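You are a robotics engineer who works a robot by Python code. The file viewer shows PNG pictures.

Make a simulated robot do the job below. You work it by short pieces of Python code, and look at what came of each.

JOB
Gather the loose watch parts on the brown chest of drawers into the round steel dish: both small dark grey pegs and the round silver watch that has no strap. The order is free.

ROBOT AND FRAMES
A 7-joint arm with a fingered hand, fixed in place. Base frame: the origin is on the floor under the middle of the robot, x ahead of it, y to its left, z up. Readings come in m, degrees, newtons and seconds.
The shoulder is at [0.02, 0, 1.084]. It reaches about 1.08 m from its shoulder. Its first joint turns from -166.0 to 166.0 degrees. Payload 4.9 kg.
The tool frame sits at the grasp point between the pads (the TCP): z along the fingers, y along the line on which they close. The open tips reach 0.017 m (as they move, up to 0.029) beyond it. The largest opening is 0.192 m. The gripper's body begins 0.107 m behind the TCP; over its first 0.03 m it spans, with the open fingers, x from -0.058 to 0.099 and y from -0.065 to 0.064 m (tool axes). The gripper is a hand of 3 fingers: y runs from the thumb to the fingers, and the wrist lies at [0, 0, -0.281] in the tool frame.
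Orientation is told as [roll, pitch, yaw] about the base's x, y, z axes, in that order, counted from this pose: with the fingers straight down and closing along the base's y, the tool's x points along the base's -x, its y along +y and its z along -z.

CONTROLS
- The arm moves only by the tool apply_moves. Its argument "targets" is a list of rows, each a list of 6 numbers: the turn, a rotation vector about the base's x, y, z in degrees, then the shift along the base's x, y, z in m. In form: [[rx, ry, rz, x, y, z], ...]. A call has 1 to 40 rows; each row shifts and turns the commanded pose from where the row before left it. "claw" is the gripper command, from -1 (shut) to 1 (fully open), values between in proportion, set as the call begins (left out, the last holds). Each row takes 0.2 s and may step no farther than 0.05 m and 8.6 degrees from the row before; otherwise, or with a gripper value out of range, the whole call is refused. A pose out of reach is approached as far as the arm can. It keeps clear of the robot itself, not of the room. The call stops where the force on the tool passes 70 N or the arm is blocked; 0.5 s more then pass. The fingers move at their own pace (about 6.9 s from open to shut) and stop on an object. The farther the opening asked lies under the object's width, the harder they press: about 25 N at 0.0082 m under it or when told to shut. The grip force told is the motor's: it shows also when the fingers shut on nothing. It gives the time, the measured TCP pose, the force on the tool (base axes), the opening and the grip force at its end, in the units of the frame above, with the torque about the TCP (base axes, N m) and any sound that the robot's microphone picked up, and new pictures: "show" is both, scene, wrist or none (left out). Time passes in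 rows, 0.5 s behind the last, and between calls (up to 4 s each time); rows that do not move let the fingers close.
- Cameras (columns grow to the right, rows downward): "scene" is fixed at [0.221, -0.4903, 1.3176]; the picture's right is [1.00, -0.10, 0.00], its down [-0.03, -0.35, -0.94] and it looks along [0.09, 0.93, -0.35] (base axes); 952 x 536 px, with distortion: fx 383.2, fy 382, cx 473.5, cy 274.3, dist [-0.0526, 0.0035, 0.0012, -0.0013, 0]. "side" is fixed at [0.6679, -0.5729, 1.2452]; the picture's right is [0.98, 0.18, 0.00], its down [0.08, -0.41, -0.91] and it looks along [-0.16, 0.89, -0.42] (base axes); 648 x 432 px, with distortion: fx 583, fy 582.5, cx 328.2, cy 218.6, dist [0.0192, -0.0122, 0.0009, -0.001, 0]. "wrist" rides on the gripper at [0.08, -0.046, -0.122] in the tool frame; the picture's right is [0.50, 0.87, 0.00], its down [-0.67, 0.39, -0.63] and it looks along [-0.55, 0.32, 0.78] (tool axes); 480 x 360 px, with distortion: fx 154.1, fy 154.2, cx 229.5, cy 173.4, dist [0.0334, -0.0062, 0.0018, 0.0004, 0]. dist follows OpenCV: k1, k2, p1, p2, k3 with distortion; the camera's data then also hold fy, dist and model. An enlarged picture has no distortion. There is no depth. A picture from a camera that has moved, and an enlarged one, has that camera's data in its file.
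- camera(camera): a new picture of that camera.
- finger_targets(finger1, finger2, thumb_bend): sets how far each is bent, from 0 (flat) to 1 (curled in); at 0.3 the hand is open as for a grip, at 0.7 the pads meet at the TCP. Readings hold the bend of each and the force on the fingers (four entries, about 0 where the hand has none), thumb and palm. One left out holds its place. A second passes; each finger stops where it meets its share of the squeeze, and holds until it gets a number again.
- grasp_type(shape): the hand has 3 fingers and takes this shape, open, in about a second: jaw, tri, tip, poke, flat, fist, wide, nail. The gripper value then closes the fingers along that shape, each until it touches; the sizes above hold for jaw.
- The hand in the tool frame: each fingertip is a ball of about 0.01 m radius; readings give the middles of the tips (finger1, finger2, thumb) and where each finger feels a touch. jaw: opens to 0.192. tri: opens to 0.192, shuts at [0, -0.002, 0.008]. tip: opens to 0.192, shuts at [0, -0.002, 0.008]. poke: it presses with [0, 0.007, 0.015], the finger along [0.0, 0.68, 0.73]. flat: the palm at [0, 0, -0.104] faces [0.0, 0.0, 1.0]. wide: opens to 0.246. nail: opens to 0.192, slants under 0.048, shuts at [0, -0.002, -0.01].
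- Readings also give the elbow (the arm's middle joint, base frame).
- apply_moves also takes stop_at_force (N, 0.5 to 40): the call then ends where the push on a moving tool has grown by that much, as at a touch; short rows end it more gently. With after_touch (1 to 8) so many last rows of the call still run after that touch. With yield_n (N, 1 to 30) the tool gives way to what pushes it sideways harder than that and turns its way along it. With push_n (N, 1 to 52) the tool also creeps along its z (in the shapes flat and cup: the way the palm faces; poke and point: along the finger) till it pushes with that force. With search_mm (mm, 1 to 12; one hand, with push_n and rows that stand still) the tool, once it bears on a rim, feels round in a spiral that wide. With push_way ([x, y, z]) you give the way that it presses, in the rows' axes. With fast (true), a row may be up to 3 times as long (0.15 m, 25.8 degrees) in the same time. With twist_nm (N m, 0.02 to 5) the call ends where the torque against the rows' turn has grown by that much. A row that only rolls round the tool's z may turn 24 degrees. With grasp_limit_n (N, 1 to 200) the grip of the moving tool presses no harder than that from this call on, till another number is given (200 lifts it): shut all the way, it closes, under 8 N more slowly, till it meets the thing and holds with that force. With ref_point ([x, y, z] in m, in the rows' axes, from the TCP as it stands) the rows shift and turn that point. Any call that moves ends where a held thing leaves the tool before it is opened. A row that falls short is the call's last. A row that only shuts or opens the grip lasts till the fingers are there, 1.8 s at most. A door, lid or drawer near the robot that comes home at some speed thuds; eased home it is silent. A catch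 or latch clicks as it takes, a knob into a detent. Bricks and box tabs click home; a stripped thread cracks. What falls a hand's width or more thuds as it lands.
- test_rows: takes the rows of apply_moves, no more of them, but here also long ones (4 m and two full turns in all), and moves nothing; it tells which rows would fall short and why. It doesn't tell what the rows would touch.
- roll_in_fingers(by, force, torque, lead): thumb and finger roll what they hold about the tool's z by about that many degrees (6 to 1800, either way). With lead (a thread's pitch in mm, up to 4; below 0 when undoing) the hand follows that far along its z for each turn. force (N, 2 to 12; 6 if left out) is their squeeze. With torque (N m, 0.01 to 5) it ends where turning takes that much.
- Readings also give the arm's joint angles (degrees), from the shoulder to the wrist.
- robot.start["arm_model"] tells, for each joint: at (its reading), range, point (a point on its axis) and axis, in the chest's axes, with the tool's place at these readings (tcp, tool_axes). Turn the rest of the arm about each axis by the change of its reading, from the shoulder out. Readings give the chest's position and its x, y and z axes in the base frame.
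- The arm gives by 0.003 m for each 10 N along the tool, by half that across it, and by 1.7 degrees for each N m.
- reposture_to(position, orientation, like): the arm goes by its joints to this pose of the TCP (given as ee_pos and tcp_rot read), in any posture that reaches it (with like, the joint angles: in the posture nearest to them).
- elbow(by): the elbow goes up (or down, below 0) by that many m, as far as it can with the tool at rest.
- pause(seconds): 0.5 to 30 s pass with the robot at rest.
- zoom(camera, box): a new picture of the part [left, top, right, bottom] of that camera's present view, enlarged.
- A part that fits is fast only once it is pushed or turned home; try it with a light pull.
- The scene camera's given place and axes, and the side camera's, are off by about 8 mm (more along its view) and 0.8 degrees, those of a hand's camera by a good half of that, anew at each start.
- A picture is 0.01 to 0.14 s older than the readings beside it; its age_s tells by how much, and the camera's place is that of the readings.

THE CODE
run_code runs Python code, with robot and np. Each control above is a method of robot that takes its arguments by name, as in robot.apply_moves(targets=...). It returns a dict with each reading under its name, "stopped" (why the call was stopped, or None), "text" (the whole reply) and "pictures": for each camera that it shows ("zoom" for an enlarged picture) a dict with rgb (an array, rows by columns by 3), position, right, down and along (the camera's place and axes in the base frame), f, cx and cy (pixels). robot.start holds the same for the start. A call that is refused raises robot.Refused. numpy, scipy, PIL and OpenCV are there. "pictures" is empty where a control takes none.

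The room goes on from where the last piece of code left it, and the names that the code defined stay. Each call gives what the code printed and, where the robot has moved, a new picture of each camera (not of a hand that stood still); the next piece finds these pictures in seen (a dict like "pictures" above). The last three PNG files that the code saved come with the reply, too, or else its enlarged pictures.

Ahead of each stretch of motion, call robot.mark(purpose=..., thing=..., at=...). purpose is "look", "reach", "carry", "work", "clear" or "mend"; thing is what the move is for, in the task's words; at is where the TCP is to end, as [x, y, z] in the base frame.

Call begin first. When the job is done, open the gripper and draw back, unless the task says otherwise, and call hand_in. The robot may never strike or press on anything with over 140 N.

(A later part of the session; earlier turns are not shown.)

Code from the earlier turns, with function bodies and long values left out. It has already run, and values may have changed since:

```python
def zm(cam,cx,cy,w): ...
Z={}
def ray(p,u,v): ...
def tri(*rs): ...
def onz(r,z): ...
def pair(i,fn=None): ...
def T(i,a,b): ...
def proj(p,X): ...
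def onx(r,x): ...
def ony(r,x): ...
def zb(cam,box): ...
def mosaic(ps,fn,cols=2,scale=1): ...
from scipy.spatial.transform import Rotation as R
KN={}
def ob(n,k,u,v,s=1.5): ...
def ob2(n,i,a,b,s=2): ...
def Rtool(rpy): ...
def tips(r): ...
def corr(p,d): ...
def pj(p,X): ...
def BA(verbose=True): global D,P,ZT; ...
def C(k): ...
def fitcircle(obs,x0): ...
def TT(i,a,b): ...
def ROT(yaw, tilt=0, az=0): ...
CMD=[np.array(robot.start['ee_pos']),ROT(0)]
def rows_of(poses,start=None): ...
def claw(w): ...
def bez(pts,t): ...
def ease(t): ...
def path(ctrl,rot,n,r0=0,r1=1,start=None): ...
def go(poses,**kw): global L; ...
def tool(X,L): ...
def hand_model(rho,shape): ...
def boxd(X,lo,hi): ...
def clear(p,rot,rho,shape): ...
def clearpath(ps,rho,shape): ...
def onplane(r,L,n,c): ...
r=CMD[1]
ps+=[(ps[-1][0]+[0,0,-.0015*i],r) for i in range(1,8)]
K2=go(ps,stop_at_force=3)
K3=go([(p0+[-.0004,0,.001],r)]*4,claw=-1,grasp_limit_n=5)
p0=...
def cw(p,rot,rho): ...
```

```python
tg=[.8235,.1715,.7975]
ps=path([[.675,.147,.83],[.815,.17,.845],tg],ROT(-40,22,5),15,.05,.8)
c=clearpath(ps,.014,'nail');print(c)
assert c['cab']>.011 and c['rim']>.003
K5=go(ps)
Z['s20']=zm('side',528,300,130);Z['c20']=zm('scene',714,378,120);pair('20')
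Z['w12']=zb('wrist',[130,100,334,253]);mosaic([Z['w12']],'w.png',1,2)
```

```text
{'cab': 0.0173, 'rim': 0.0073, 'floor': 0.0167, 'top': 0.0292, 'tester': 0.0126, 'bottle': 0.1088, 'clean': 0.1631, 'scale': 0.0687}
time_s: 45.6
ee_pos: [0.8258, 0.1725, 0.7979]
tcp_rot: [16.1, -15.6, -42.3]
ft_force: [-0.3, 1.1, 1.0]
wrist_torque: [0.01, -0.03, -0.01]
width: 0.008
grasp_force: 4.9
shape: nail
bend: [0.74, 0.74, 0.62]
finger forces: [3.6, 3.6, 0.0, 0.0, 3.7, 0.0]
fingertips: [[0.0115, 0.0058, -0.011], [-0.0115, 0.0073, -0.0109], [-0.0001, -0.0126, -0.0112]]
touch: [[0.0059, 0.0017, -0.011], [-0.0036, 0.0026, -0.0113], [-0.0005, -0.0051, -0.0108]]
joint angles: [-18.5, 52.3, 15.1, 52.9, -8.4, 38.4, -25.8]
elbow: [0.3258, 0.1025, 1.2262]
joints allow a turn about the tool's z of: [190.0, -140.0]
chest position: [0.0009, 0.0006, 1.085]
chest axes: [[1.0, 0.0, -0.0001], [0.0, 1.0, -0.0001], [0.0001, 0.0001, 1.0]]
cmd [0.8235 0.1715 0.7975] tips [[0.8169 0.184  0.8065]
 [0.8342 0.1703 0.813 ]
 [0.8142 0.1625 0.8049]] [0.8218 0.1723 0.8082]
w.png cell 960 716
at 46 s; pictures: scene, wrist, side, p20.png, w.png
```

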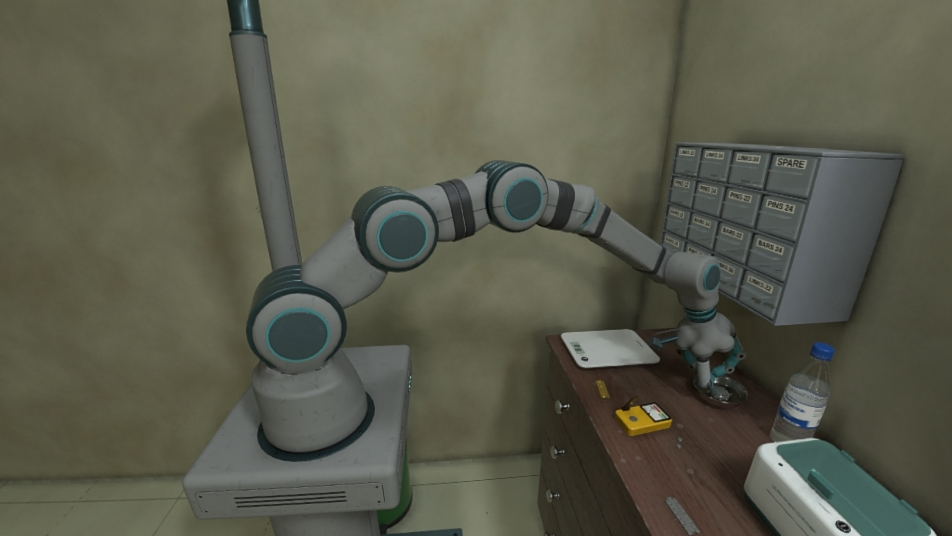

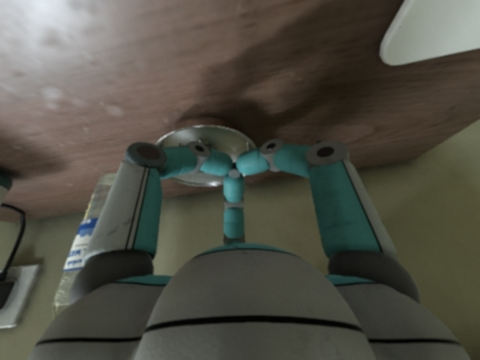

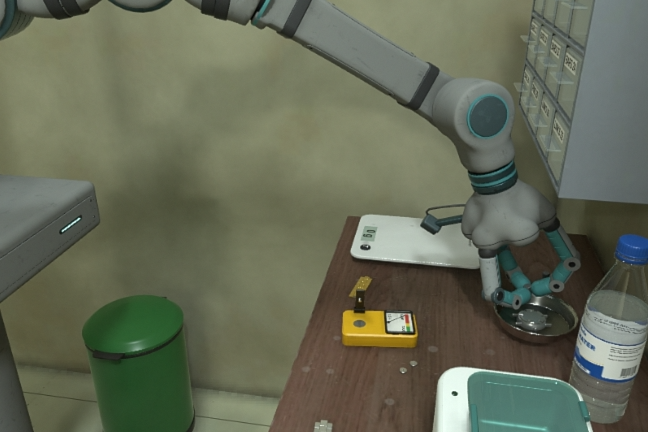

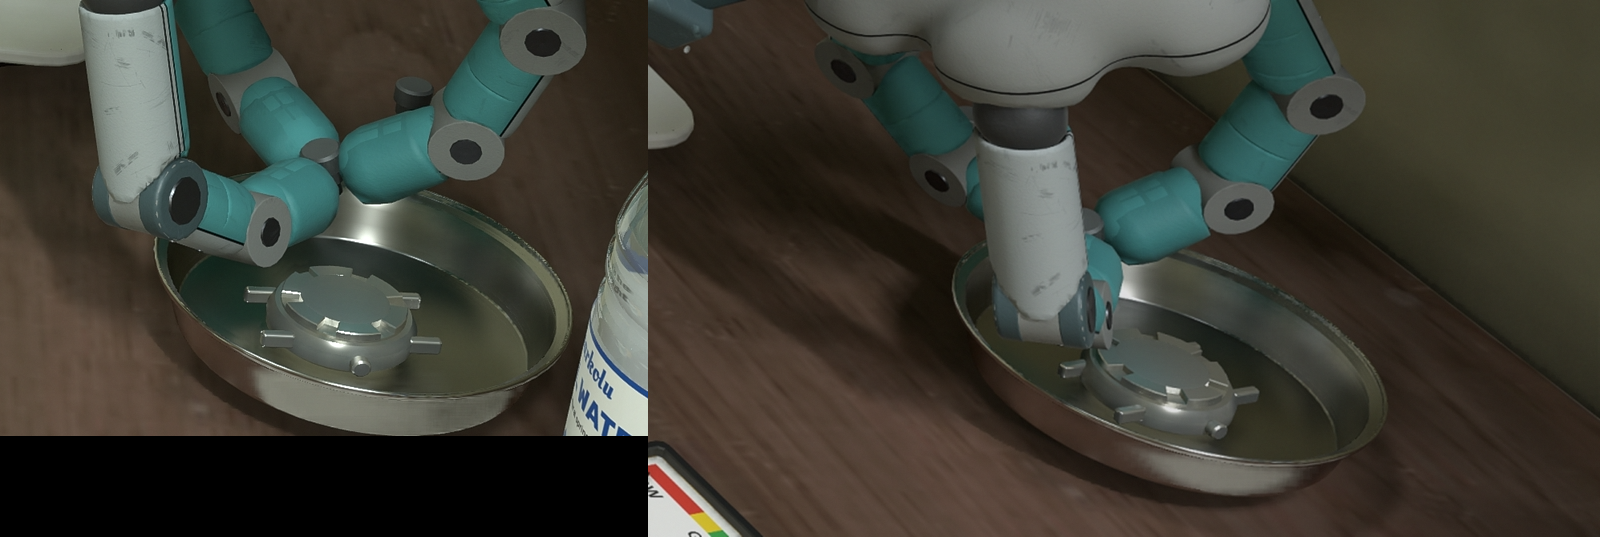

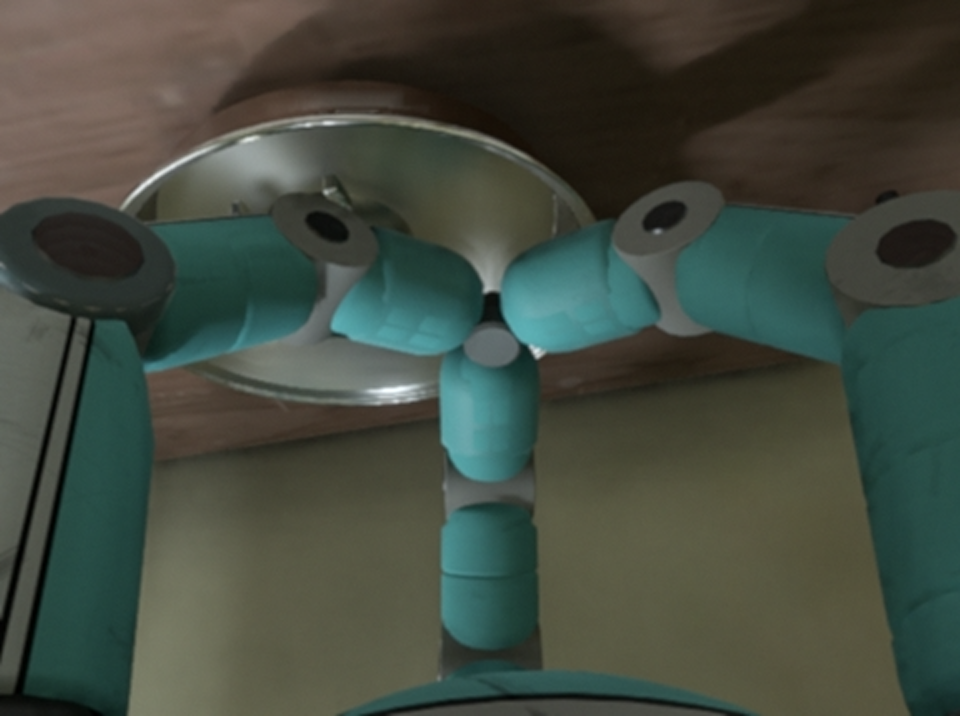

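```python
p0=CMD[0].copy();r=CMD[1]
K6=go([(p0+[0,0,-.0025],r),(p0+[0,0,-.0045],r)])
robot.mark(purpose='clear',thing='small dark grey peg',at=[.824,.172,.793])
K7=go([(CMD[0],r)]*2,claw=claw(.024))
Z['s20']=zm('side',528,300,130);Z['c20']=zm('scene',714,378,120);pair('20')
Z['w12']=zb('wrist',[130,100,334,253]);mosaic([Z['w12']],'w.png',1,2)
Z['s21']=zm('side',505,125,130);Z['c21']=zm('scene',712,275,130);pair('21')
```

```text
time_s: 46.2
ee_pos: [0.8251, 0.1713, 0.7933]
tcp_rot: [16.1, -15.6, -42.3]
ft_force: [0.4, 0.1, -0.9]
wrist_torque: [0.03, 0.03, 0.01]
width: 0.008
grasp_force: 4.9
shape: nail
bend: [0.74, 0.74, 0.62]
finger forces: [3.7, 3.6, 0.0, 0.0, 3.8, 0.0]
fingertips: [[0.0115, 0.0058, -0.011], [-0.0115, 0.0073, -0.0109], [-0.0001, -0.0126, -0.0112]]
touch: [[0.0058, 0.0016, -0.0111], [-0.0041, 0.0032, -0.0116], [-0.0012, -0.0048, -0.011]]
joint angles: [-18.5, 52.7, 15.2, 52.7, -8.5, 38.1, -25.7]
elbow: [0.3287, 0.1037, 1.2241]
joints allow a turn about the tool's z of: [190.0, -140.0]
chest position: [0.0009, 0.0006, 1.085]
chest axes: [[1.0, 0.0, -0.0001], [0.0, 1.0, -0.0001], [0.0001, 0.0001, 1.0]]
cmd [0.8235 0.1715 0.793 ] tips [[0.8162 0.1828 0.8019]
 [0.8335 0.1691 0.8084]
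 [0.8135 0.1613 0.8003]] [0.8211 0.1711 0.8036]
time_s: 47.5
ee_pos: [0.8251, 0.1715, 0.7933]
tcp_rot: [16.1, -15.6, -42.3]
ft_force: [-0.5, 0.4, 0.6]
mean force: [-0.06, 0.08, 0.11]
wrist_torque: [-0.02, 0.01, 0.0]
width: 0.0241
grasp_force: 0.1
shape: nail
bend: [0.71, 0.71, 0.58]
finger forces: [0.7, 0.1, 0.0, 0.0, 0.0, 0.1]
fingertips: [[0.0191, 0.0107, -0.0094], [-0.0186, 0.0112, -0.0099], [-0.0005, -0.0216, -0.0111]]
touch: [[0.025, 0.0077, -0.0006], -, -]
joint angles: [-18.5, 52.7, 15.2, 52.7, -8.4, 38.0, -25.7]
elbow: [0.3287, 0.1037, 1.2241]
joints allow a turn about the tool's z of: [190.0, -140.0]
chest position: [0.0009, 0.0006, 1.085]
chest axes: [[1.0, 0.0, -0.0001], [0.0, 1.0, -0.0001], [0.0001, 0.0001, 1.0]]
cmd [0.8235 0.1715 0.793 ] tips [[0.8143 0.1917 0.7997]
 [0.8412 0.1677 0.8105]
 [0.8085 0.1544 0.7979]] [0.8213 0.1713 0.8027]
w.png cell 960 716
at 47 s; pictures: scene, wrist, side, p20.png, w.png, p21.png
```

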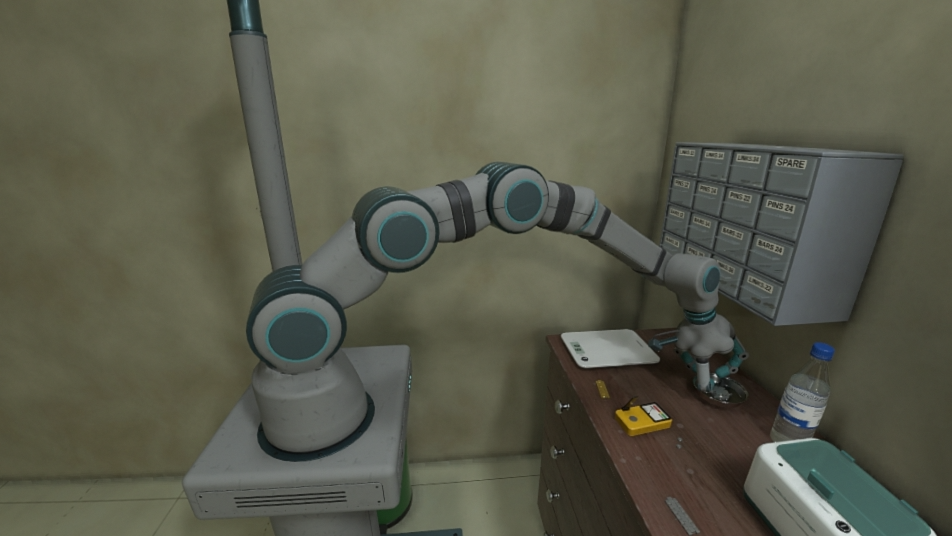

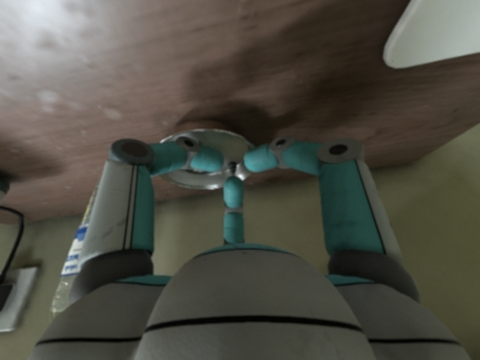

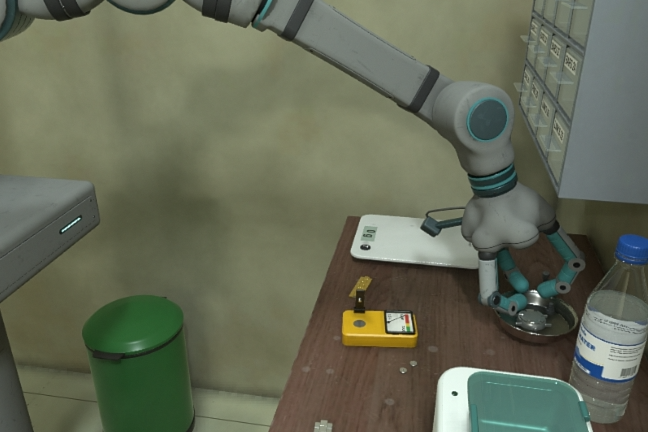

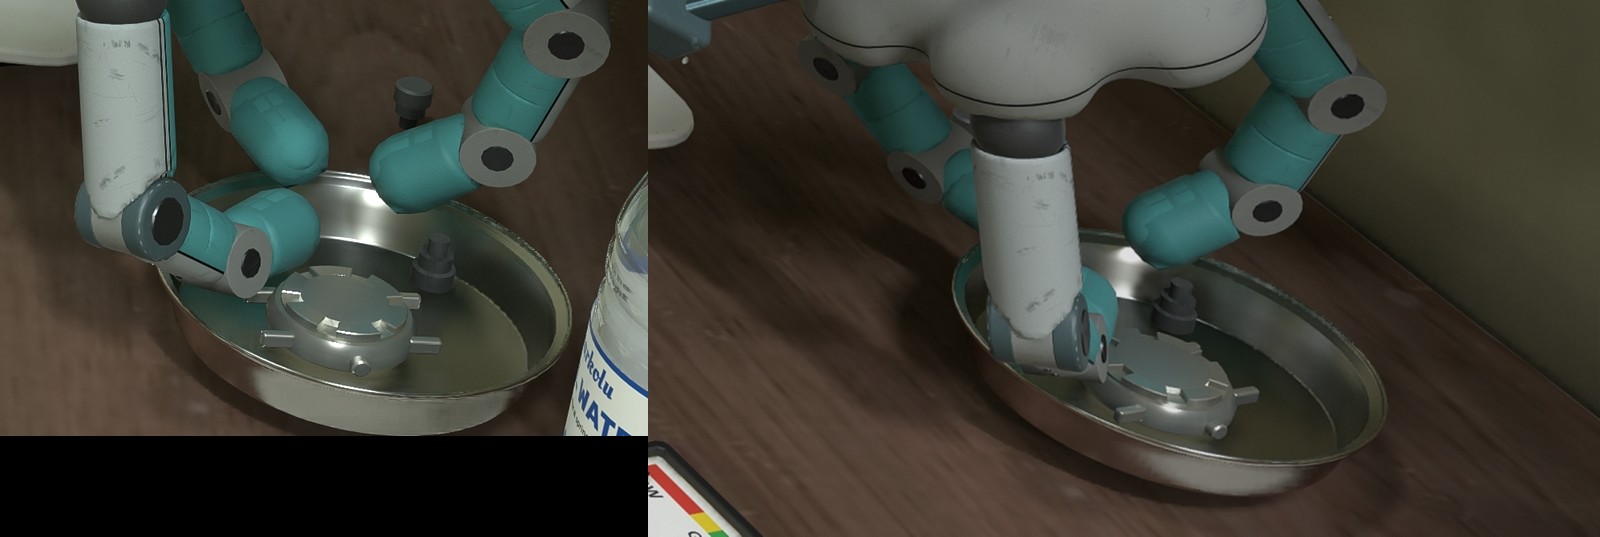

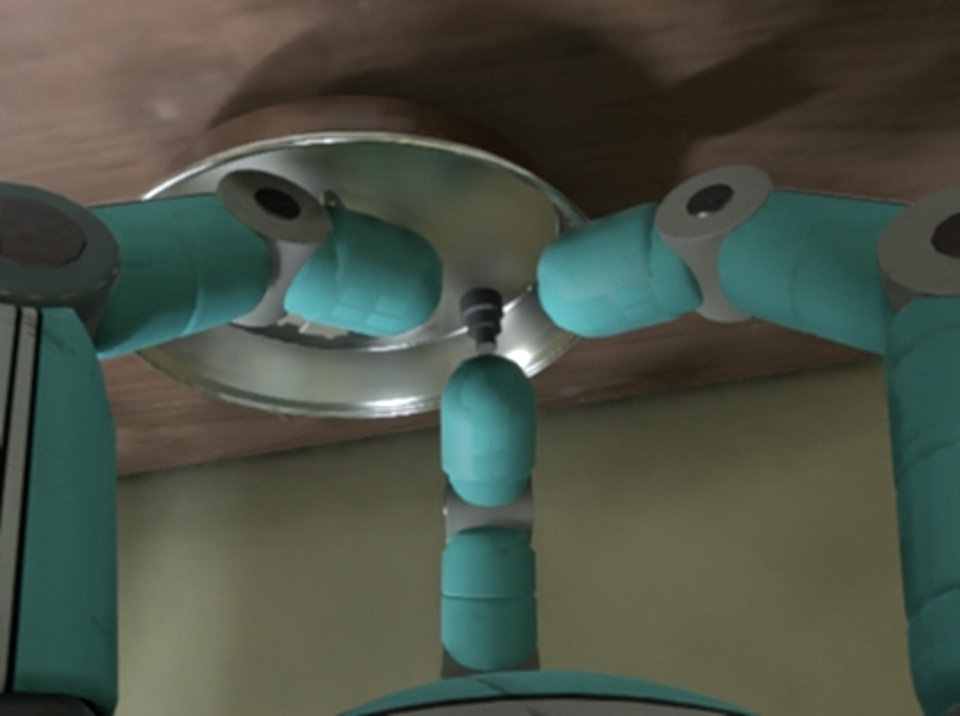

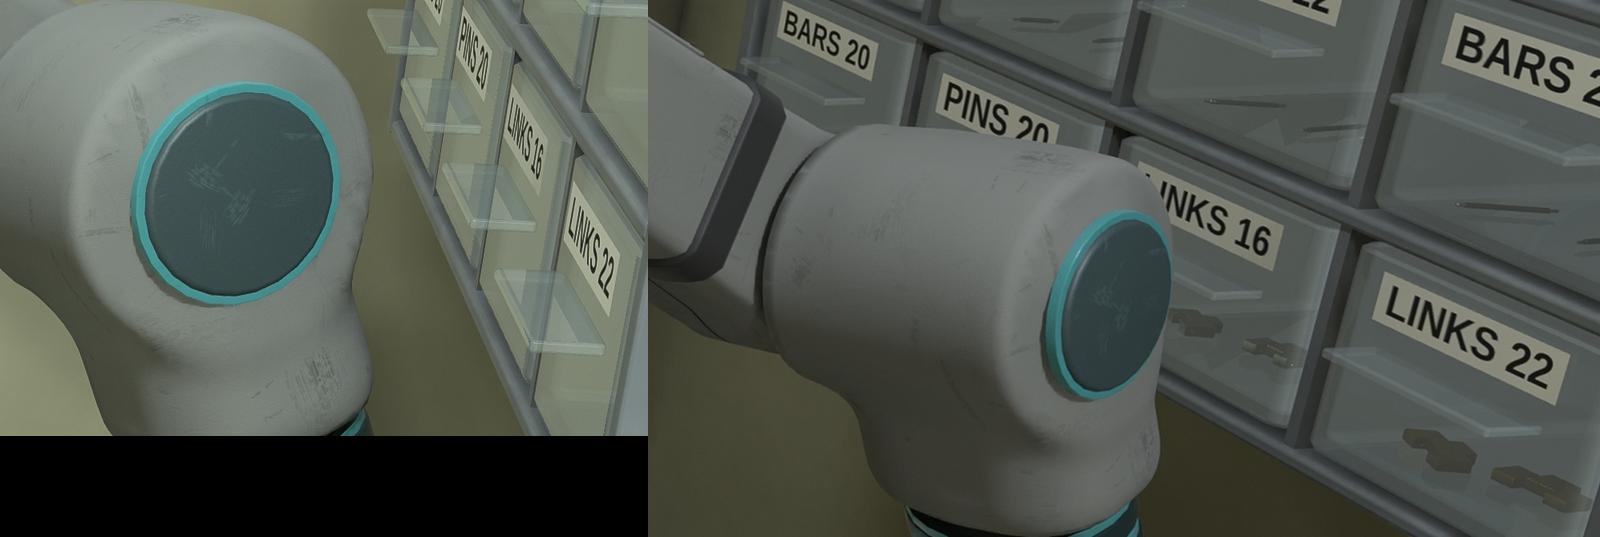

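```python
rg=ROT(-28,33,2)
axd=rg.apply([0,0,-1]);ef=rg.apply(R.from_euler('z',30,degrees=True).apply([1,0,0]))
PG=np.array([.866,.2817,.7728])
TG=PG+ef*.0078+axd*.0108;print(TG,ef,clear(TG,rg,.022,'nail'))
hov=TG-axd*.024+[-.0015,0,0]
ps=path([[.815,.175,.835],[.84,.28,.83],hov],rg,14,.1,.7)
c=clearpath(ps[1:],.022,'nail');print(c)
assert c['cab']>.012 and c['rim']>.003
robot.mark(purpose='reach',thing='small dark grey peg behind the dish',at=[float(a) for a in TG])
M1=go(ps)
Z['s22']=zm('side',542,268,108);Z['c22']=zm('scene',696,355,100);pair('22')
Z['w13']=zb('wrist',[172,115,292,205]);mosaic([Z['w13']],'w.png',1,2)
```

```text
[0.8784 0.2821 0.768 ] [0.8382 0.0293 0.5446] {'cab': 0.0125, 'rim': 0.0128, 'floor': 0.0232, 'top': -0.004, 'tester': 0.1416, 'bottle': 0.1806, 'clean': 0.2915, 'scale': 0.0194}
{'cab': 0.0172, 'rim': 0.0093, 'floor': 0.0199, 'top': 0.0161, 'tester': 0.0976, 'bottle': 0.114, 'clean': 0.1912, 'scale': 0.0336}
time_s: 50.7
ee_pos: [0.8648, 0.2823, 0.7878]
tcp_rot: [18.1, -28.0, -32.7]
ft_force: [-0.2, -0.6, 0.0]
wrist_torque: [0.0, -0.01, -0.04]
width: 0.024
grasp_force: 0.0
shape: nail
bend: [0.71, 0.71, 0.58]
finger forces: [0.0, 0.1, 0.0, 0.0, 0.0, 0.0]
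fingertips: [[0.0191, 0.0107, -0.0094], [-0.0186, 0.0112, -0.0099], [-0.0005, -0.0216, -0.0111]]
joint angles: [-26.5, 61.4, 14.3, 44.6, -25.4, 31.7, -16.9]
elbow: [0.3271, 0.1531, 1.1772]
joints allow a turn about the tool's z of: [190.0, -150.0]
chest position: [0.0009, 0.0006, 1.085]
chest axes: [[1.0, 0.0, -0.0001], [0.0, 1.0, -0.0001], [0.0001, 0.0001, 1.0]]
cmd [0.8639 0.2817 0.7881] tips [[0.8497 0.3006 0.7897]
 [0.8776 0.2831 0.8079]
 [0.8507 0.2629 0.7914]] [0.8593 0.2822 0.7963]
w.png cell 960 716
at 51 s; pictures: scene, wrist, side, p22.png, w.png
```

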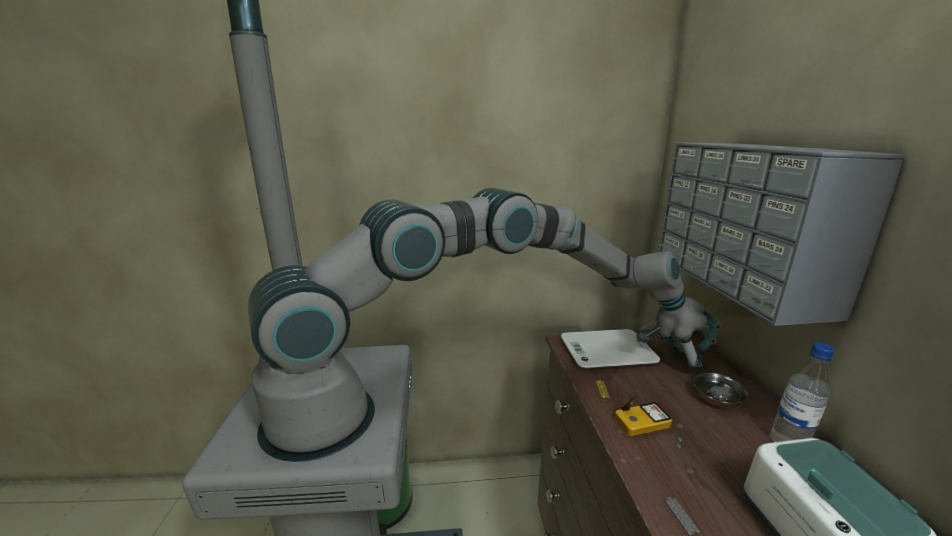

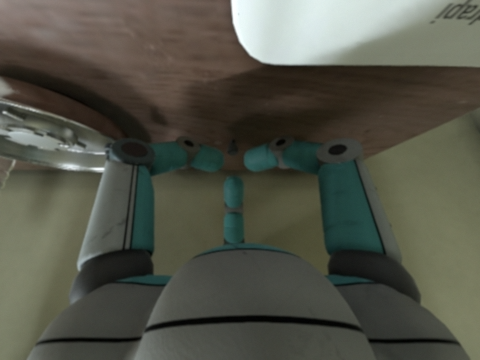

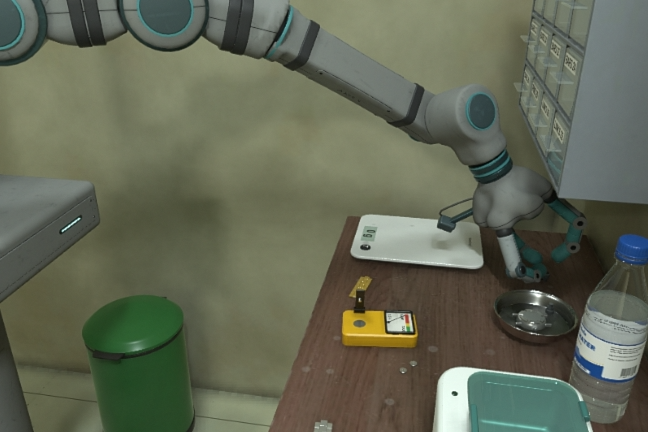

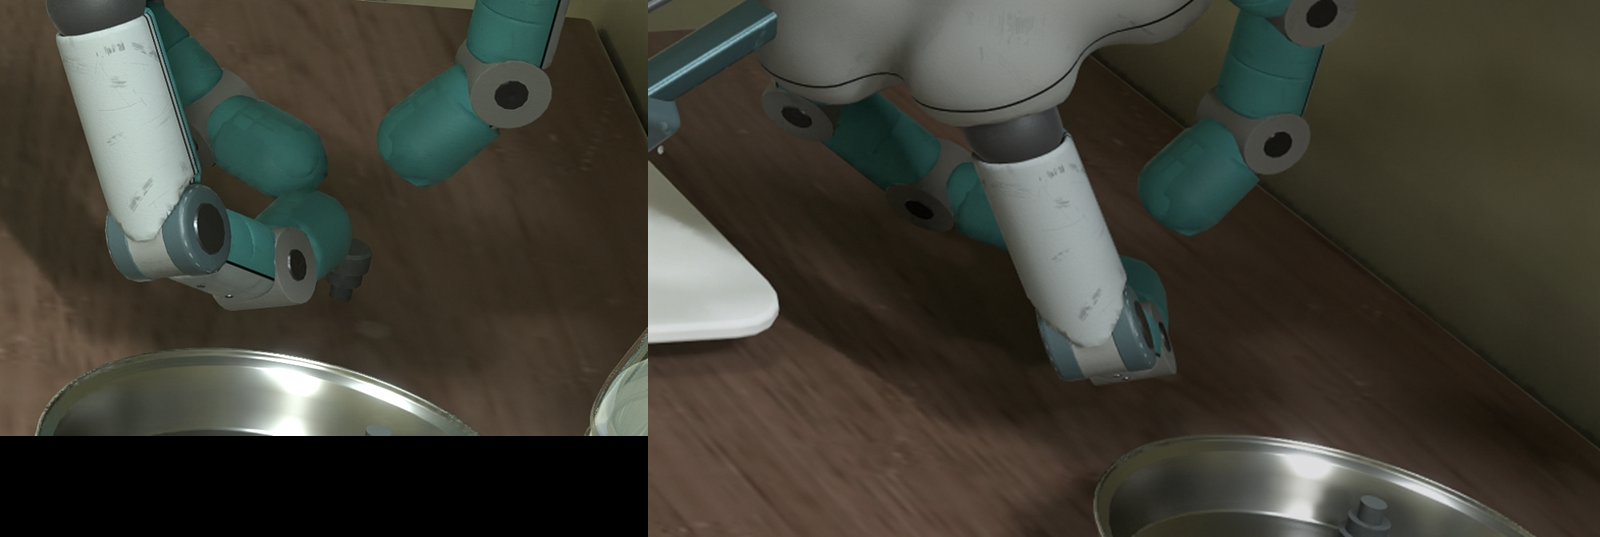

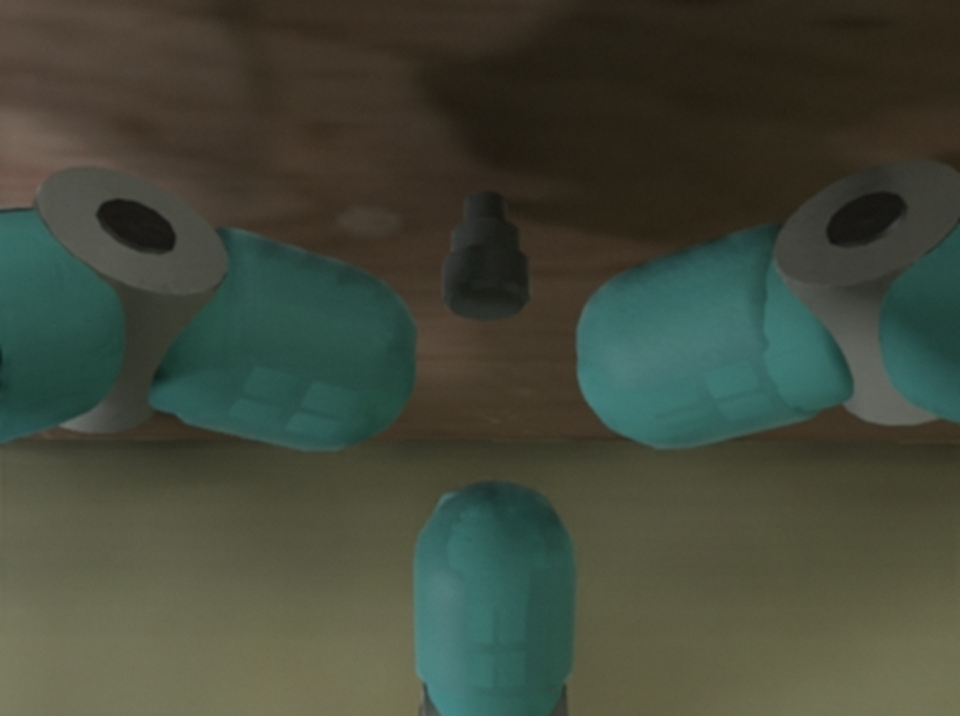

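```python
ob('peg2','w13',486/2,302/2,1.2);ob('peg2foot','w13',485/2,200/2,1.2);ob('t_spot2','w13',370/2,221/2,1.5)
ob2('f24','22',(418,144),(1180,193),4);ob('f14','s22',290,158,4);ob('th4','s22',312,230,5)
ob('f24','w13',496/2,557/2,3);ob('f14','w13',668/2,358/2,4);ob('th4','w13',325/2,360/2,4)
for n,t in zip(['f14','f24','th4'],tips(M1)):KN[n]=(t,0.001)
BA(False);print(P['peg2'],P['peg2foot'],ZT,[P[n] for n in ['f14','f24','th4']])
mid=(P['f14']+P['th4'])/2;print('mid',mid,(tips(M1)[0]+tips(M1)[2])/2)
print('tri',tri(ray(C('w13'),243,151),ray(C('s2'),333,155)))
print('gap mid',onx(ray(C('w13'),497/2,355/2),mid[0]))
print('side tips',ony(ray(C('s22'),290,158),.3006),ony(ray(C('s22'),312,230),.263),ony(ray(C('s22'),418,144),.283))
```

```text
[0.8662 0.2819 0.7762] [0.8665 0.282  0.7614] 0.7614402921537502 [array([0.8507, 0.3015, 0.7905]), array([0.8783, 0.2832, 0.8082]), array([0.8511, 0.2625, 0.7913])]
mid [0.8509 0.282  0.7909] [0.8502 0.2817 0.7905]
tri (array([0.8661, 0.2818, 0.7765]), [0.0002, 0.0002])
gap mid [0.8509 0.2823 0.7906]
side tips [0.8514 0.3006 0.7915] [0.8519 0.263  0.7908] [0.8784 0.283  0.8081]
at 51 s; pictures: none, as the robot has not moved
```

```python
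p0=CMD[0].copy();r=CMD[1]
d=np.array([.0126,-.0003,0])
ps=[(p0+d*f+[0,0,-z],r) for f,z in ((.3,.003),(.6,.007),(.85,.011),(1,.0145),(1,.0165),(1,.018),(1,.019))]
M2=go(ps,stop_at_force=3)
if M2['stopped']:CMD[0][2]=M2['ee_pos'][2]
Z['s23']=zm('side',545,275,108);Z['c23']=zm('scene',698,360,100);pair('23')
Z['w14']=zb('wrist',[172,115,292,205]);mosaic([Z['w14']],'w.png',1,2)
```

```text
time_s: 52.5
ee_pos: [0.8783, 0.2813, 0.7691]
tcp_rot: [18.2, -28.0, -32.7]
ft_force: [0.3, 0.2, 1.3]
wrist_torque: [0.02, 0.06, 0.01]
width: 0.024
grasp_force: 0.1
shape: nail
bend: [0.71, 0.71, 0.58]
finger forces: [1.3, 0.0, 0.0, 0.0, 0.1, 0.0]
fingertips: [[0.0181, 0.0109, -0.0093], [-0.0186, 0.0112, -0.0099], [-0.0005, -0.0216, -0.0111]]
touch: [[0.0455, 0.0217, -0.0074], -, -]
joint angles: [-26.1, 67.7, 11.3, 39.6, -23.8, 33.0, -18.8]
elbow: [0.3341, 0.1577, 1.1457]
joints allow a turn about the tool's z of: [190.0, -150.0]
chest position: [0.0009, 0.0006, 1.085]
chest axes: [[1.0, 0.0, -0.0001], [0.0, 1.0, -0.0001], [0.0001, 0.0001, 1.0]]
cmd [0.8765 0.2814 0.7691] tips [[0.864  0.2993 0.7714]
 [0.8911 0.2821 0.7892]
 [0.8642 0.2618 0.7727]] [0.8731 0.2811 0.7778]
w.png cell 960 716
at 52 s; pictures: scene, wrist, side, p23.png, w.png
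```

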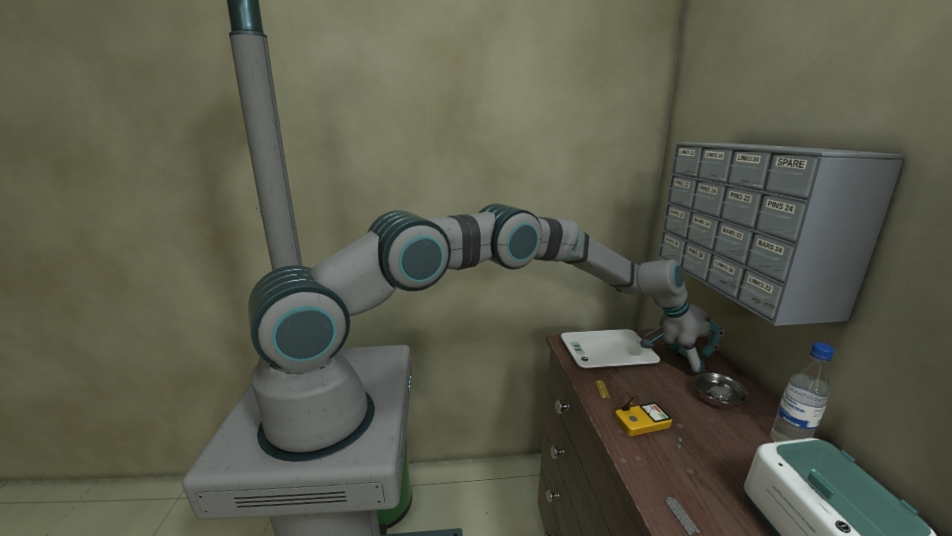

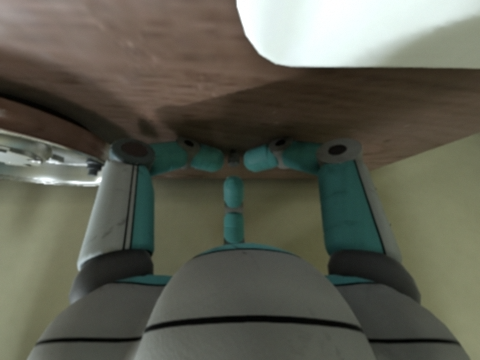

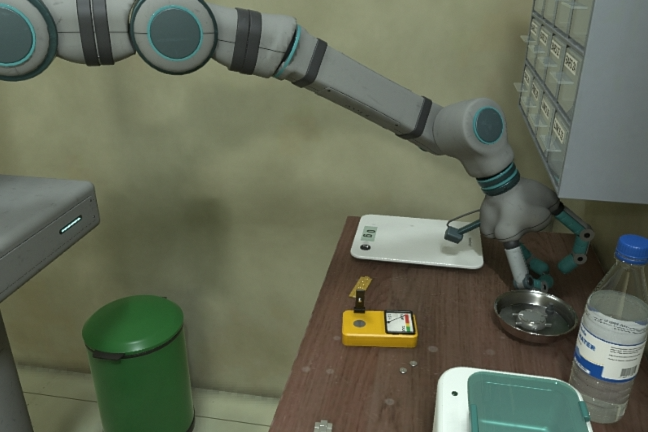

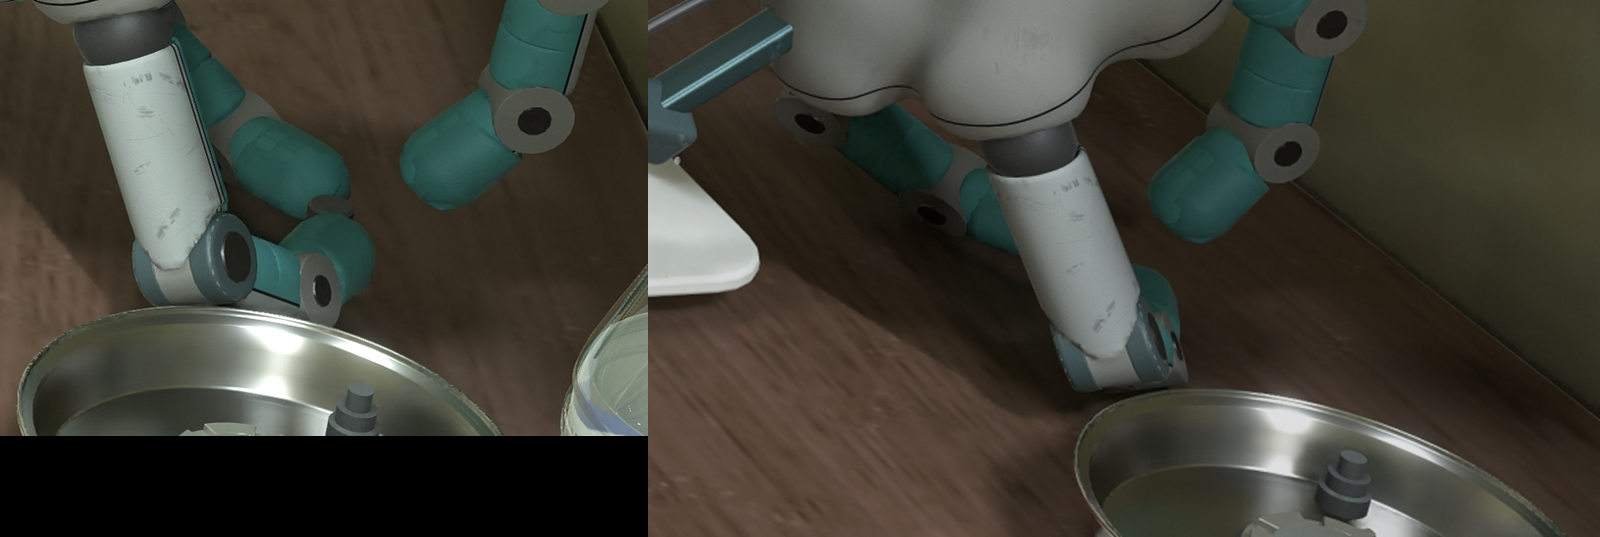

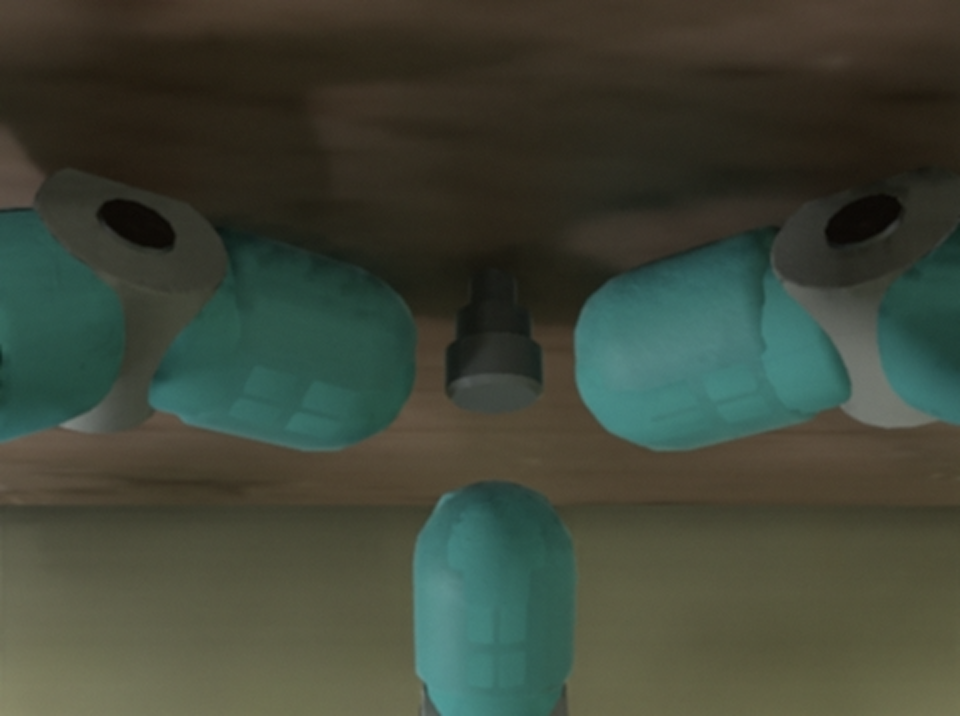

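```python
p0=CMD[0].copy()
M3=go([(p0+[-.0003,0,0],r),(p0+[-.0007,0,-.0005],r),(p0+[-.0007,0,-.001],r),(p0+[-.0007,0,-.001],r)],claw=claw(.006),grasp_limit_n=5)
Z['s23']=zm('side',545,275,108);Z['c23']=zm('scene',698,360,100);pair('23')
Z['w14b']=zb('wrist',[172,115,292,205]);mosaic([Z['w14b']],'w.png',1,2)
```

```text
time_s: 54.0
ee_pos: [0.8767, 0.2817, 0.7678]
tcp_rot: [18.2, -28.0, -32.7]
ft_force: [-0.1, 0.2, 0.5]
wrist_torque: [-0.01, 0.01, 0.0]
width: 0.0123
grasp_force: 4.0
shape: nail
bend: [0.74, 0.75, 0.61]
finger forces: [3.2, 0.0, 0.0, 0.0, 3.2, 0.0]
fingertips: [[0.0119, 0.0084, -0.0111], [-0.0093, 0.0057, -0.013], [-0.0002, -0.0164, -0.0109]]
touch: [[0.0075, 0.0015, -0.0098], -, [0.0032, -0.0086, -0.0109]]
joint angles: [-26.1, 67.4, 11.7, 39.9, -24.2, 32.7, -18.4]
elbow: [0.3377, 0.1556, 1.1475]
joints allow a turn about the tool's z of: [190.0, -150.0]
chest position: [0.0009, 0.0006, 1.085]
chest axes: [[1.0, 0.0, -0.0001], [0.0, 1.0, -0.0001], [0.0001, 0.0001, 1.0]]
cmd [0.8758 0.2814 0.7681] tips [[0.8651 0.2945 0.7738]
 [0.8788 0.282  0.7846]
 [0.8645 0.267  0.7725]] [0.8695 0.2812 0.777 ]
w.png cell 960 716
at 54 s; pictures: scene, wrist, side, p23.png, w.png
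```

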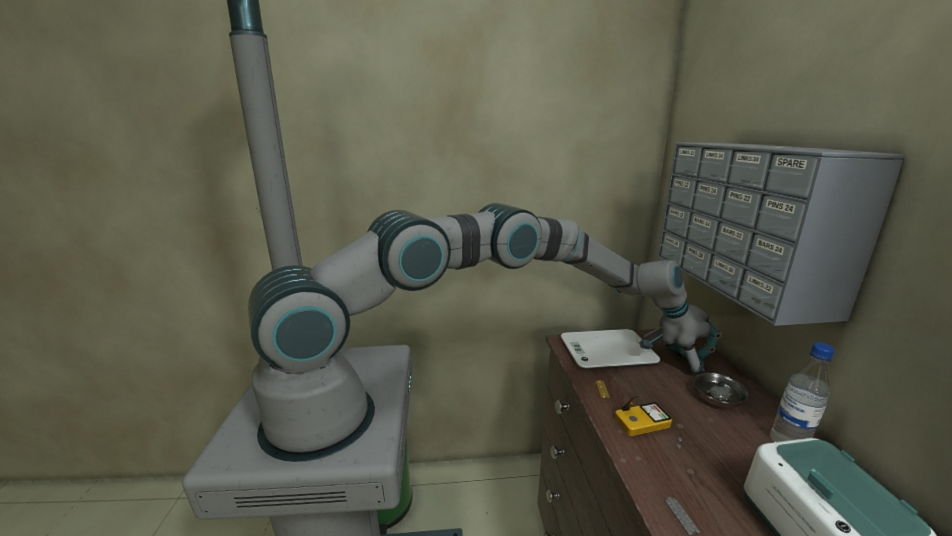

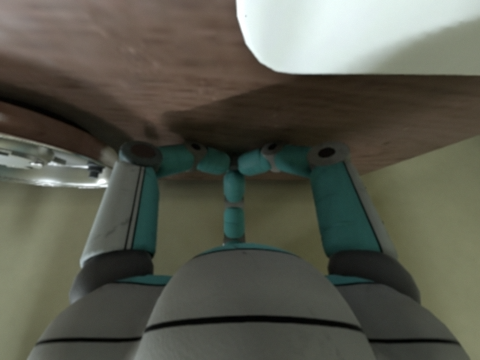

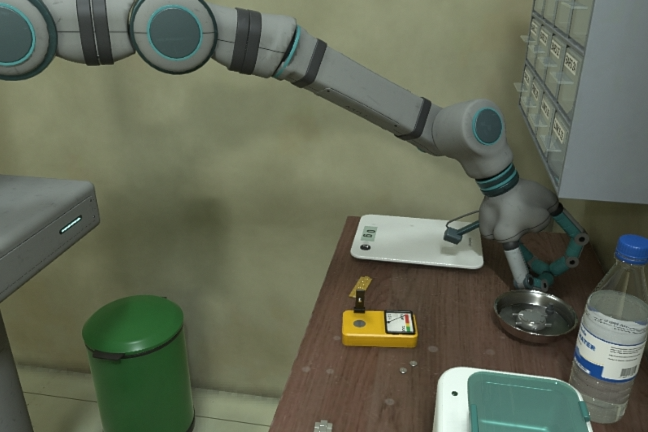

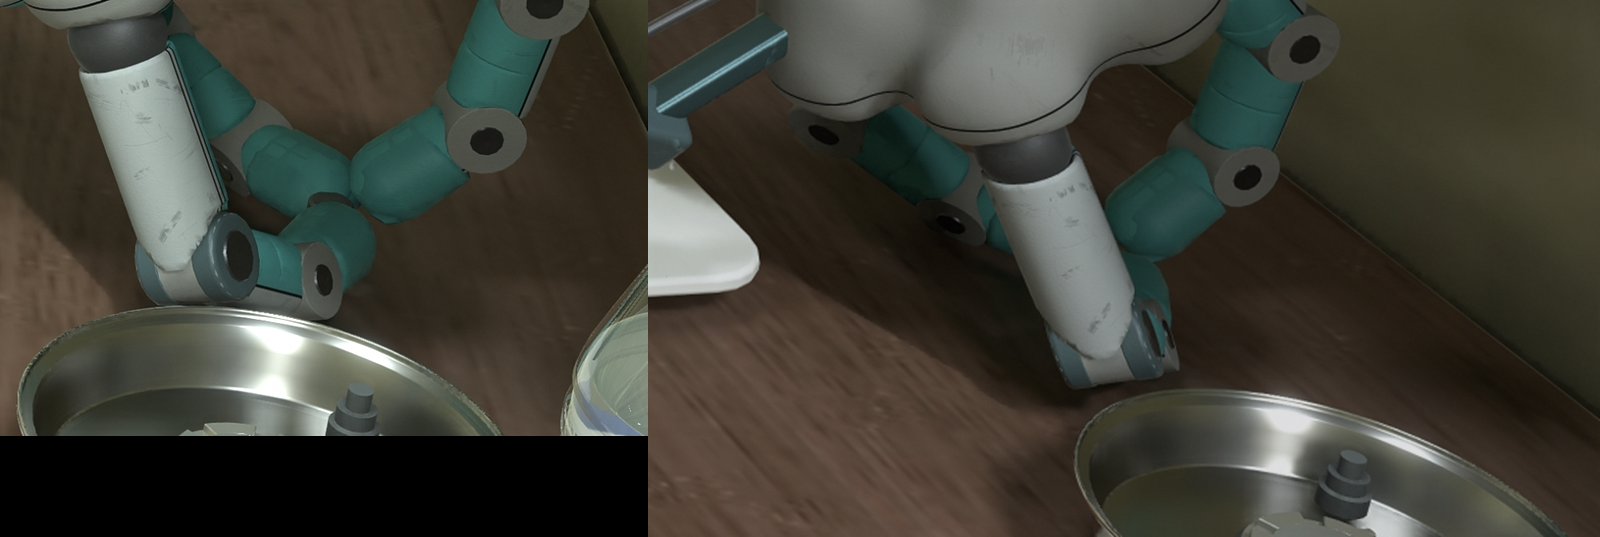

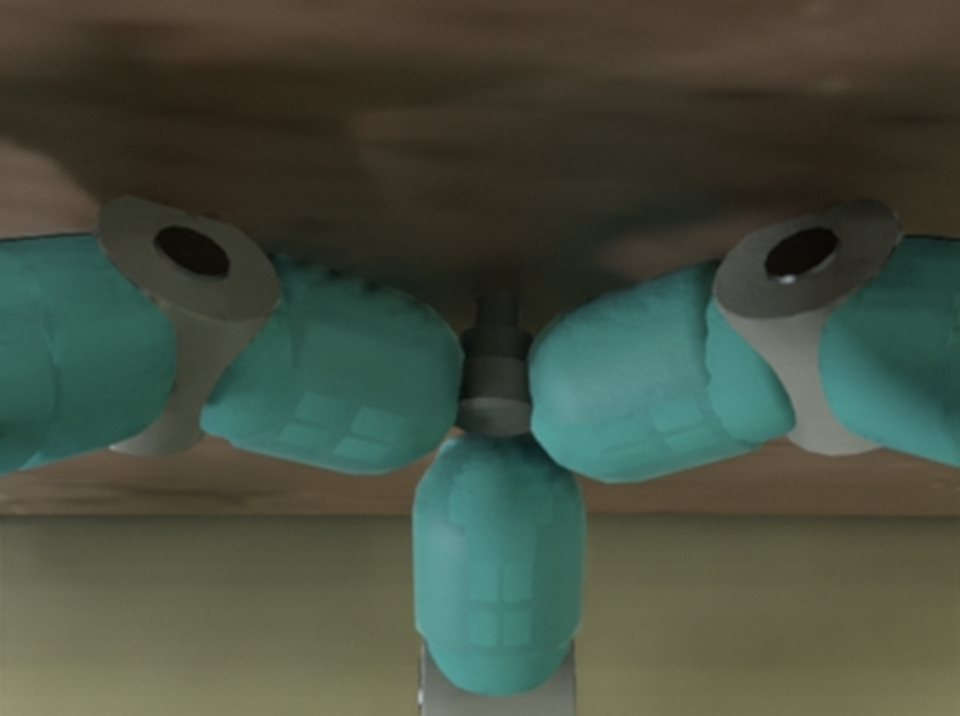

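```python
tg=np.array([.8255,.169,.801])
print(clear(tg,r,.022,'nail'),cw(tg,r,.022))
p0=CMD[0].copy()
lift=[(p0+np.array([-.25*z,0,z]),r) for z in (.003,.008,.015,.023)]
ps=lift+path([lift[-1][0]+[-.012,0,.04],[.8255,.18,.83],tg],r,12,start=list(lift[-1]))
c=clearpath(ps,.016,'nail');print(c,np.abs(np.array(rows_of(ps))).max(0))
assert c['cab']>.011 and c['rim']>.002
robot.mark(purpose='carry',thing='small dark grey peg',at=[float(a) for a in tg])
M4=go(ps)
Z['s24']=zm('side',528,300,130);Z['c24']=zm('scene',714,378,120);pair('24')
Z['w15']=zb('wrist',[130,100,334,253]);mosaic([Z['w15']],'w.png',1,2)
```

```text
{'cab': 0.0518, 'rim': 0.0035, 'floor': 0.0165, 'top': 0.029, 'tester': 0.0596, 'bottle': 0.1024, 'clean': 0.1784, 'scale': 0.0611} 0.005196186191922601
{'cab': 0.0144, 'rim': 0.005, 'floor': 0.0181, 'top': 0.0008, 'tester': 0.0596, 'bottle': 0.1051, 'clean': 0.1826, 'scale': 0.0226} [0.     0.     0.     0.0065 0.0175 0.008 ]
time_s: 57.7
ee_pos: [0.8263, 0.1685, 0.7999]
tcp_rot: [18.2, -28.0, -32.7]
ft_force: [0.3, -0.2, 0.2]
wrist_torque: [0.01, 0.01, 0.01]
width: 0.0117
grasp_force: 3.6
shape: nail
bend: [0.73, 0.75, 0.61]
finger forces: [3.4, 0.1, 0.0, 0.1, 3.6, 0.1]
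fingertips: [[0.0131, 0.0077, -0.0101], [-0.0093, 0.0057, -0.013], [-0.0002, -0.0164, -0.0109]]
touch: [[0.0074, 0.0014, -0.0092], -, [0.0036, -0.0099, -0.0096]]
joint angles: [-19.2, 42.0, 24.6, 63.6, -27.6, 20.2, -19.1]
elbow: [0.3056, 0.0993, 1.2541]
joints allow a turn about the tool's z of: [200.0, -160.0]
chest position: [0.0009, 0.0006, 1.085]
chest axes: [[1.0, 0.0, -0.0001], [0.0, 1.0, -0.0001], [0.0001, 0.0001, 1.0]]
cmd [0.8255 0.169  0.801 ] tips [[0.8141 0.1813 0.8043]
 [0.8284 0.1688 0.8167]
 [0.8141 0.1538 0.8046]] [0.8189 0.1679 0.8086]
w.png cell 960 716
at 58 s; pictures: scene, wrist, side, p24.png, w.png
```

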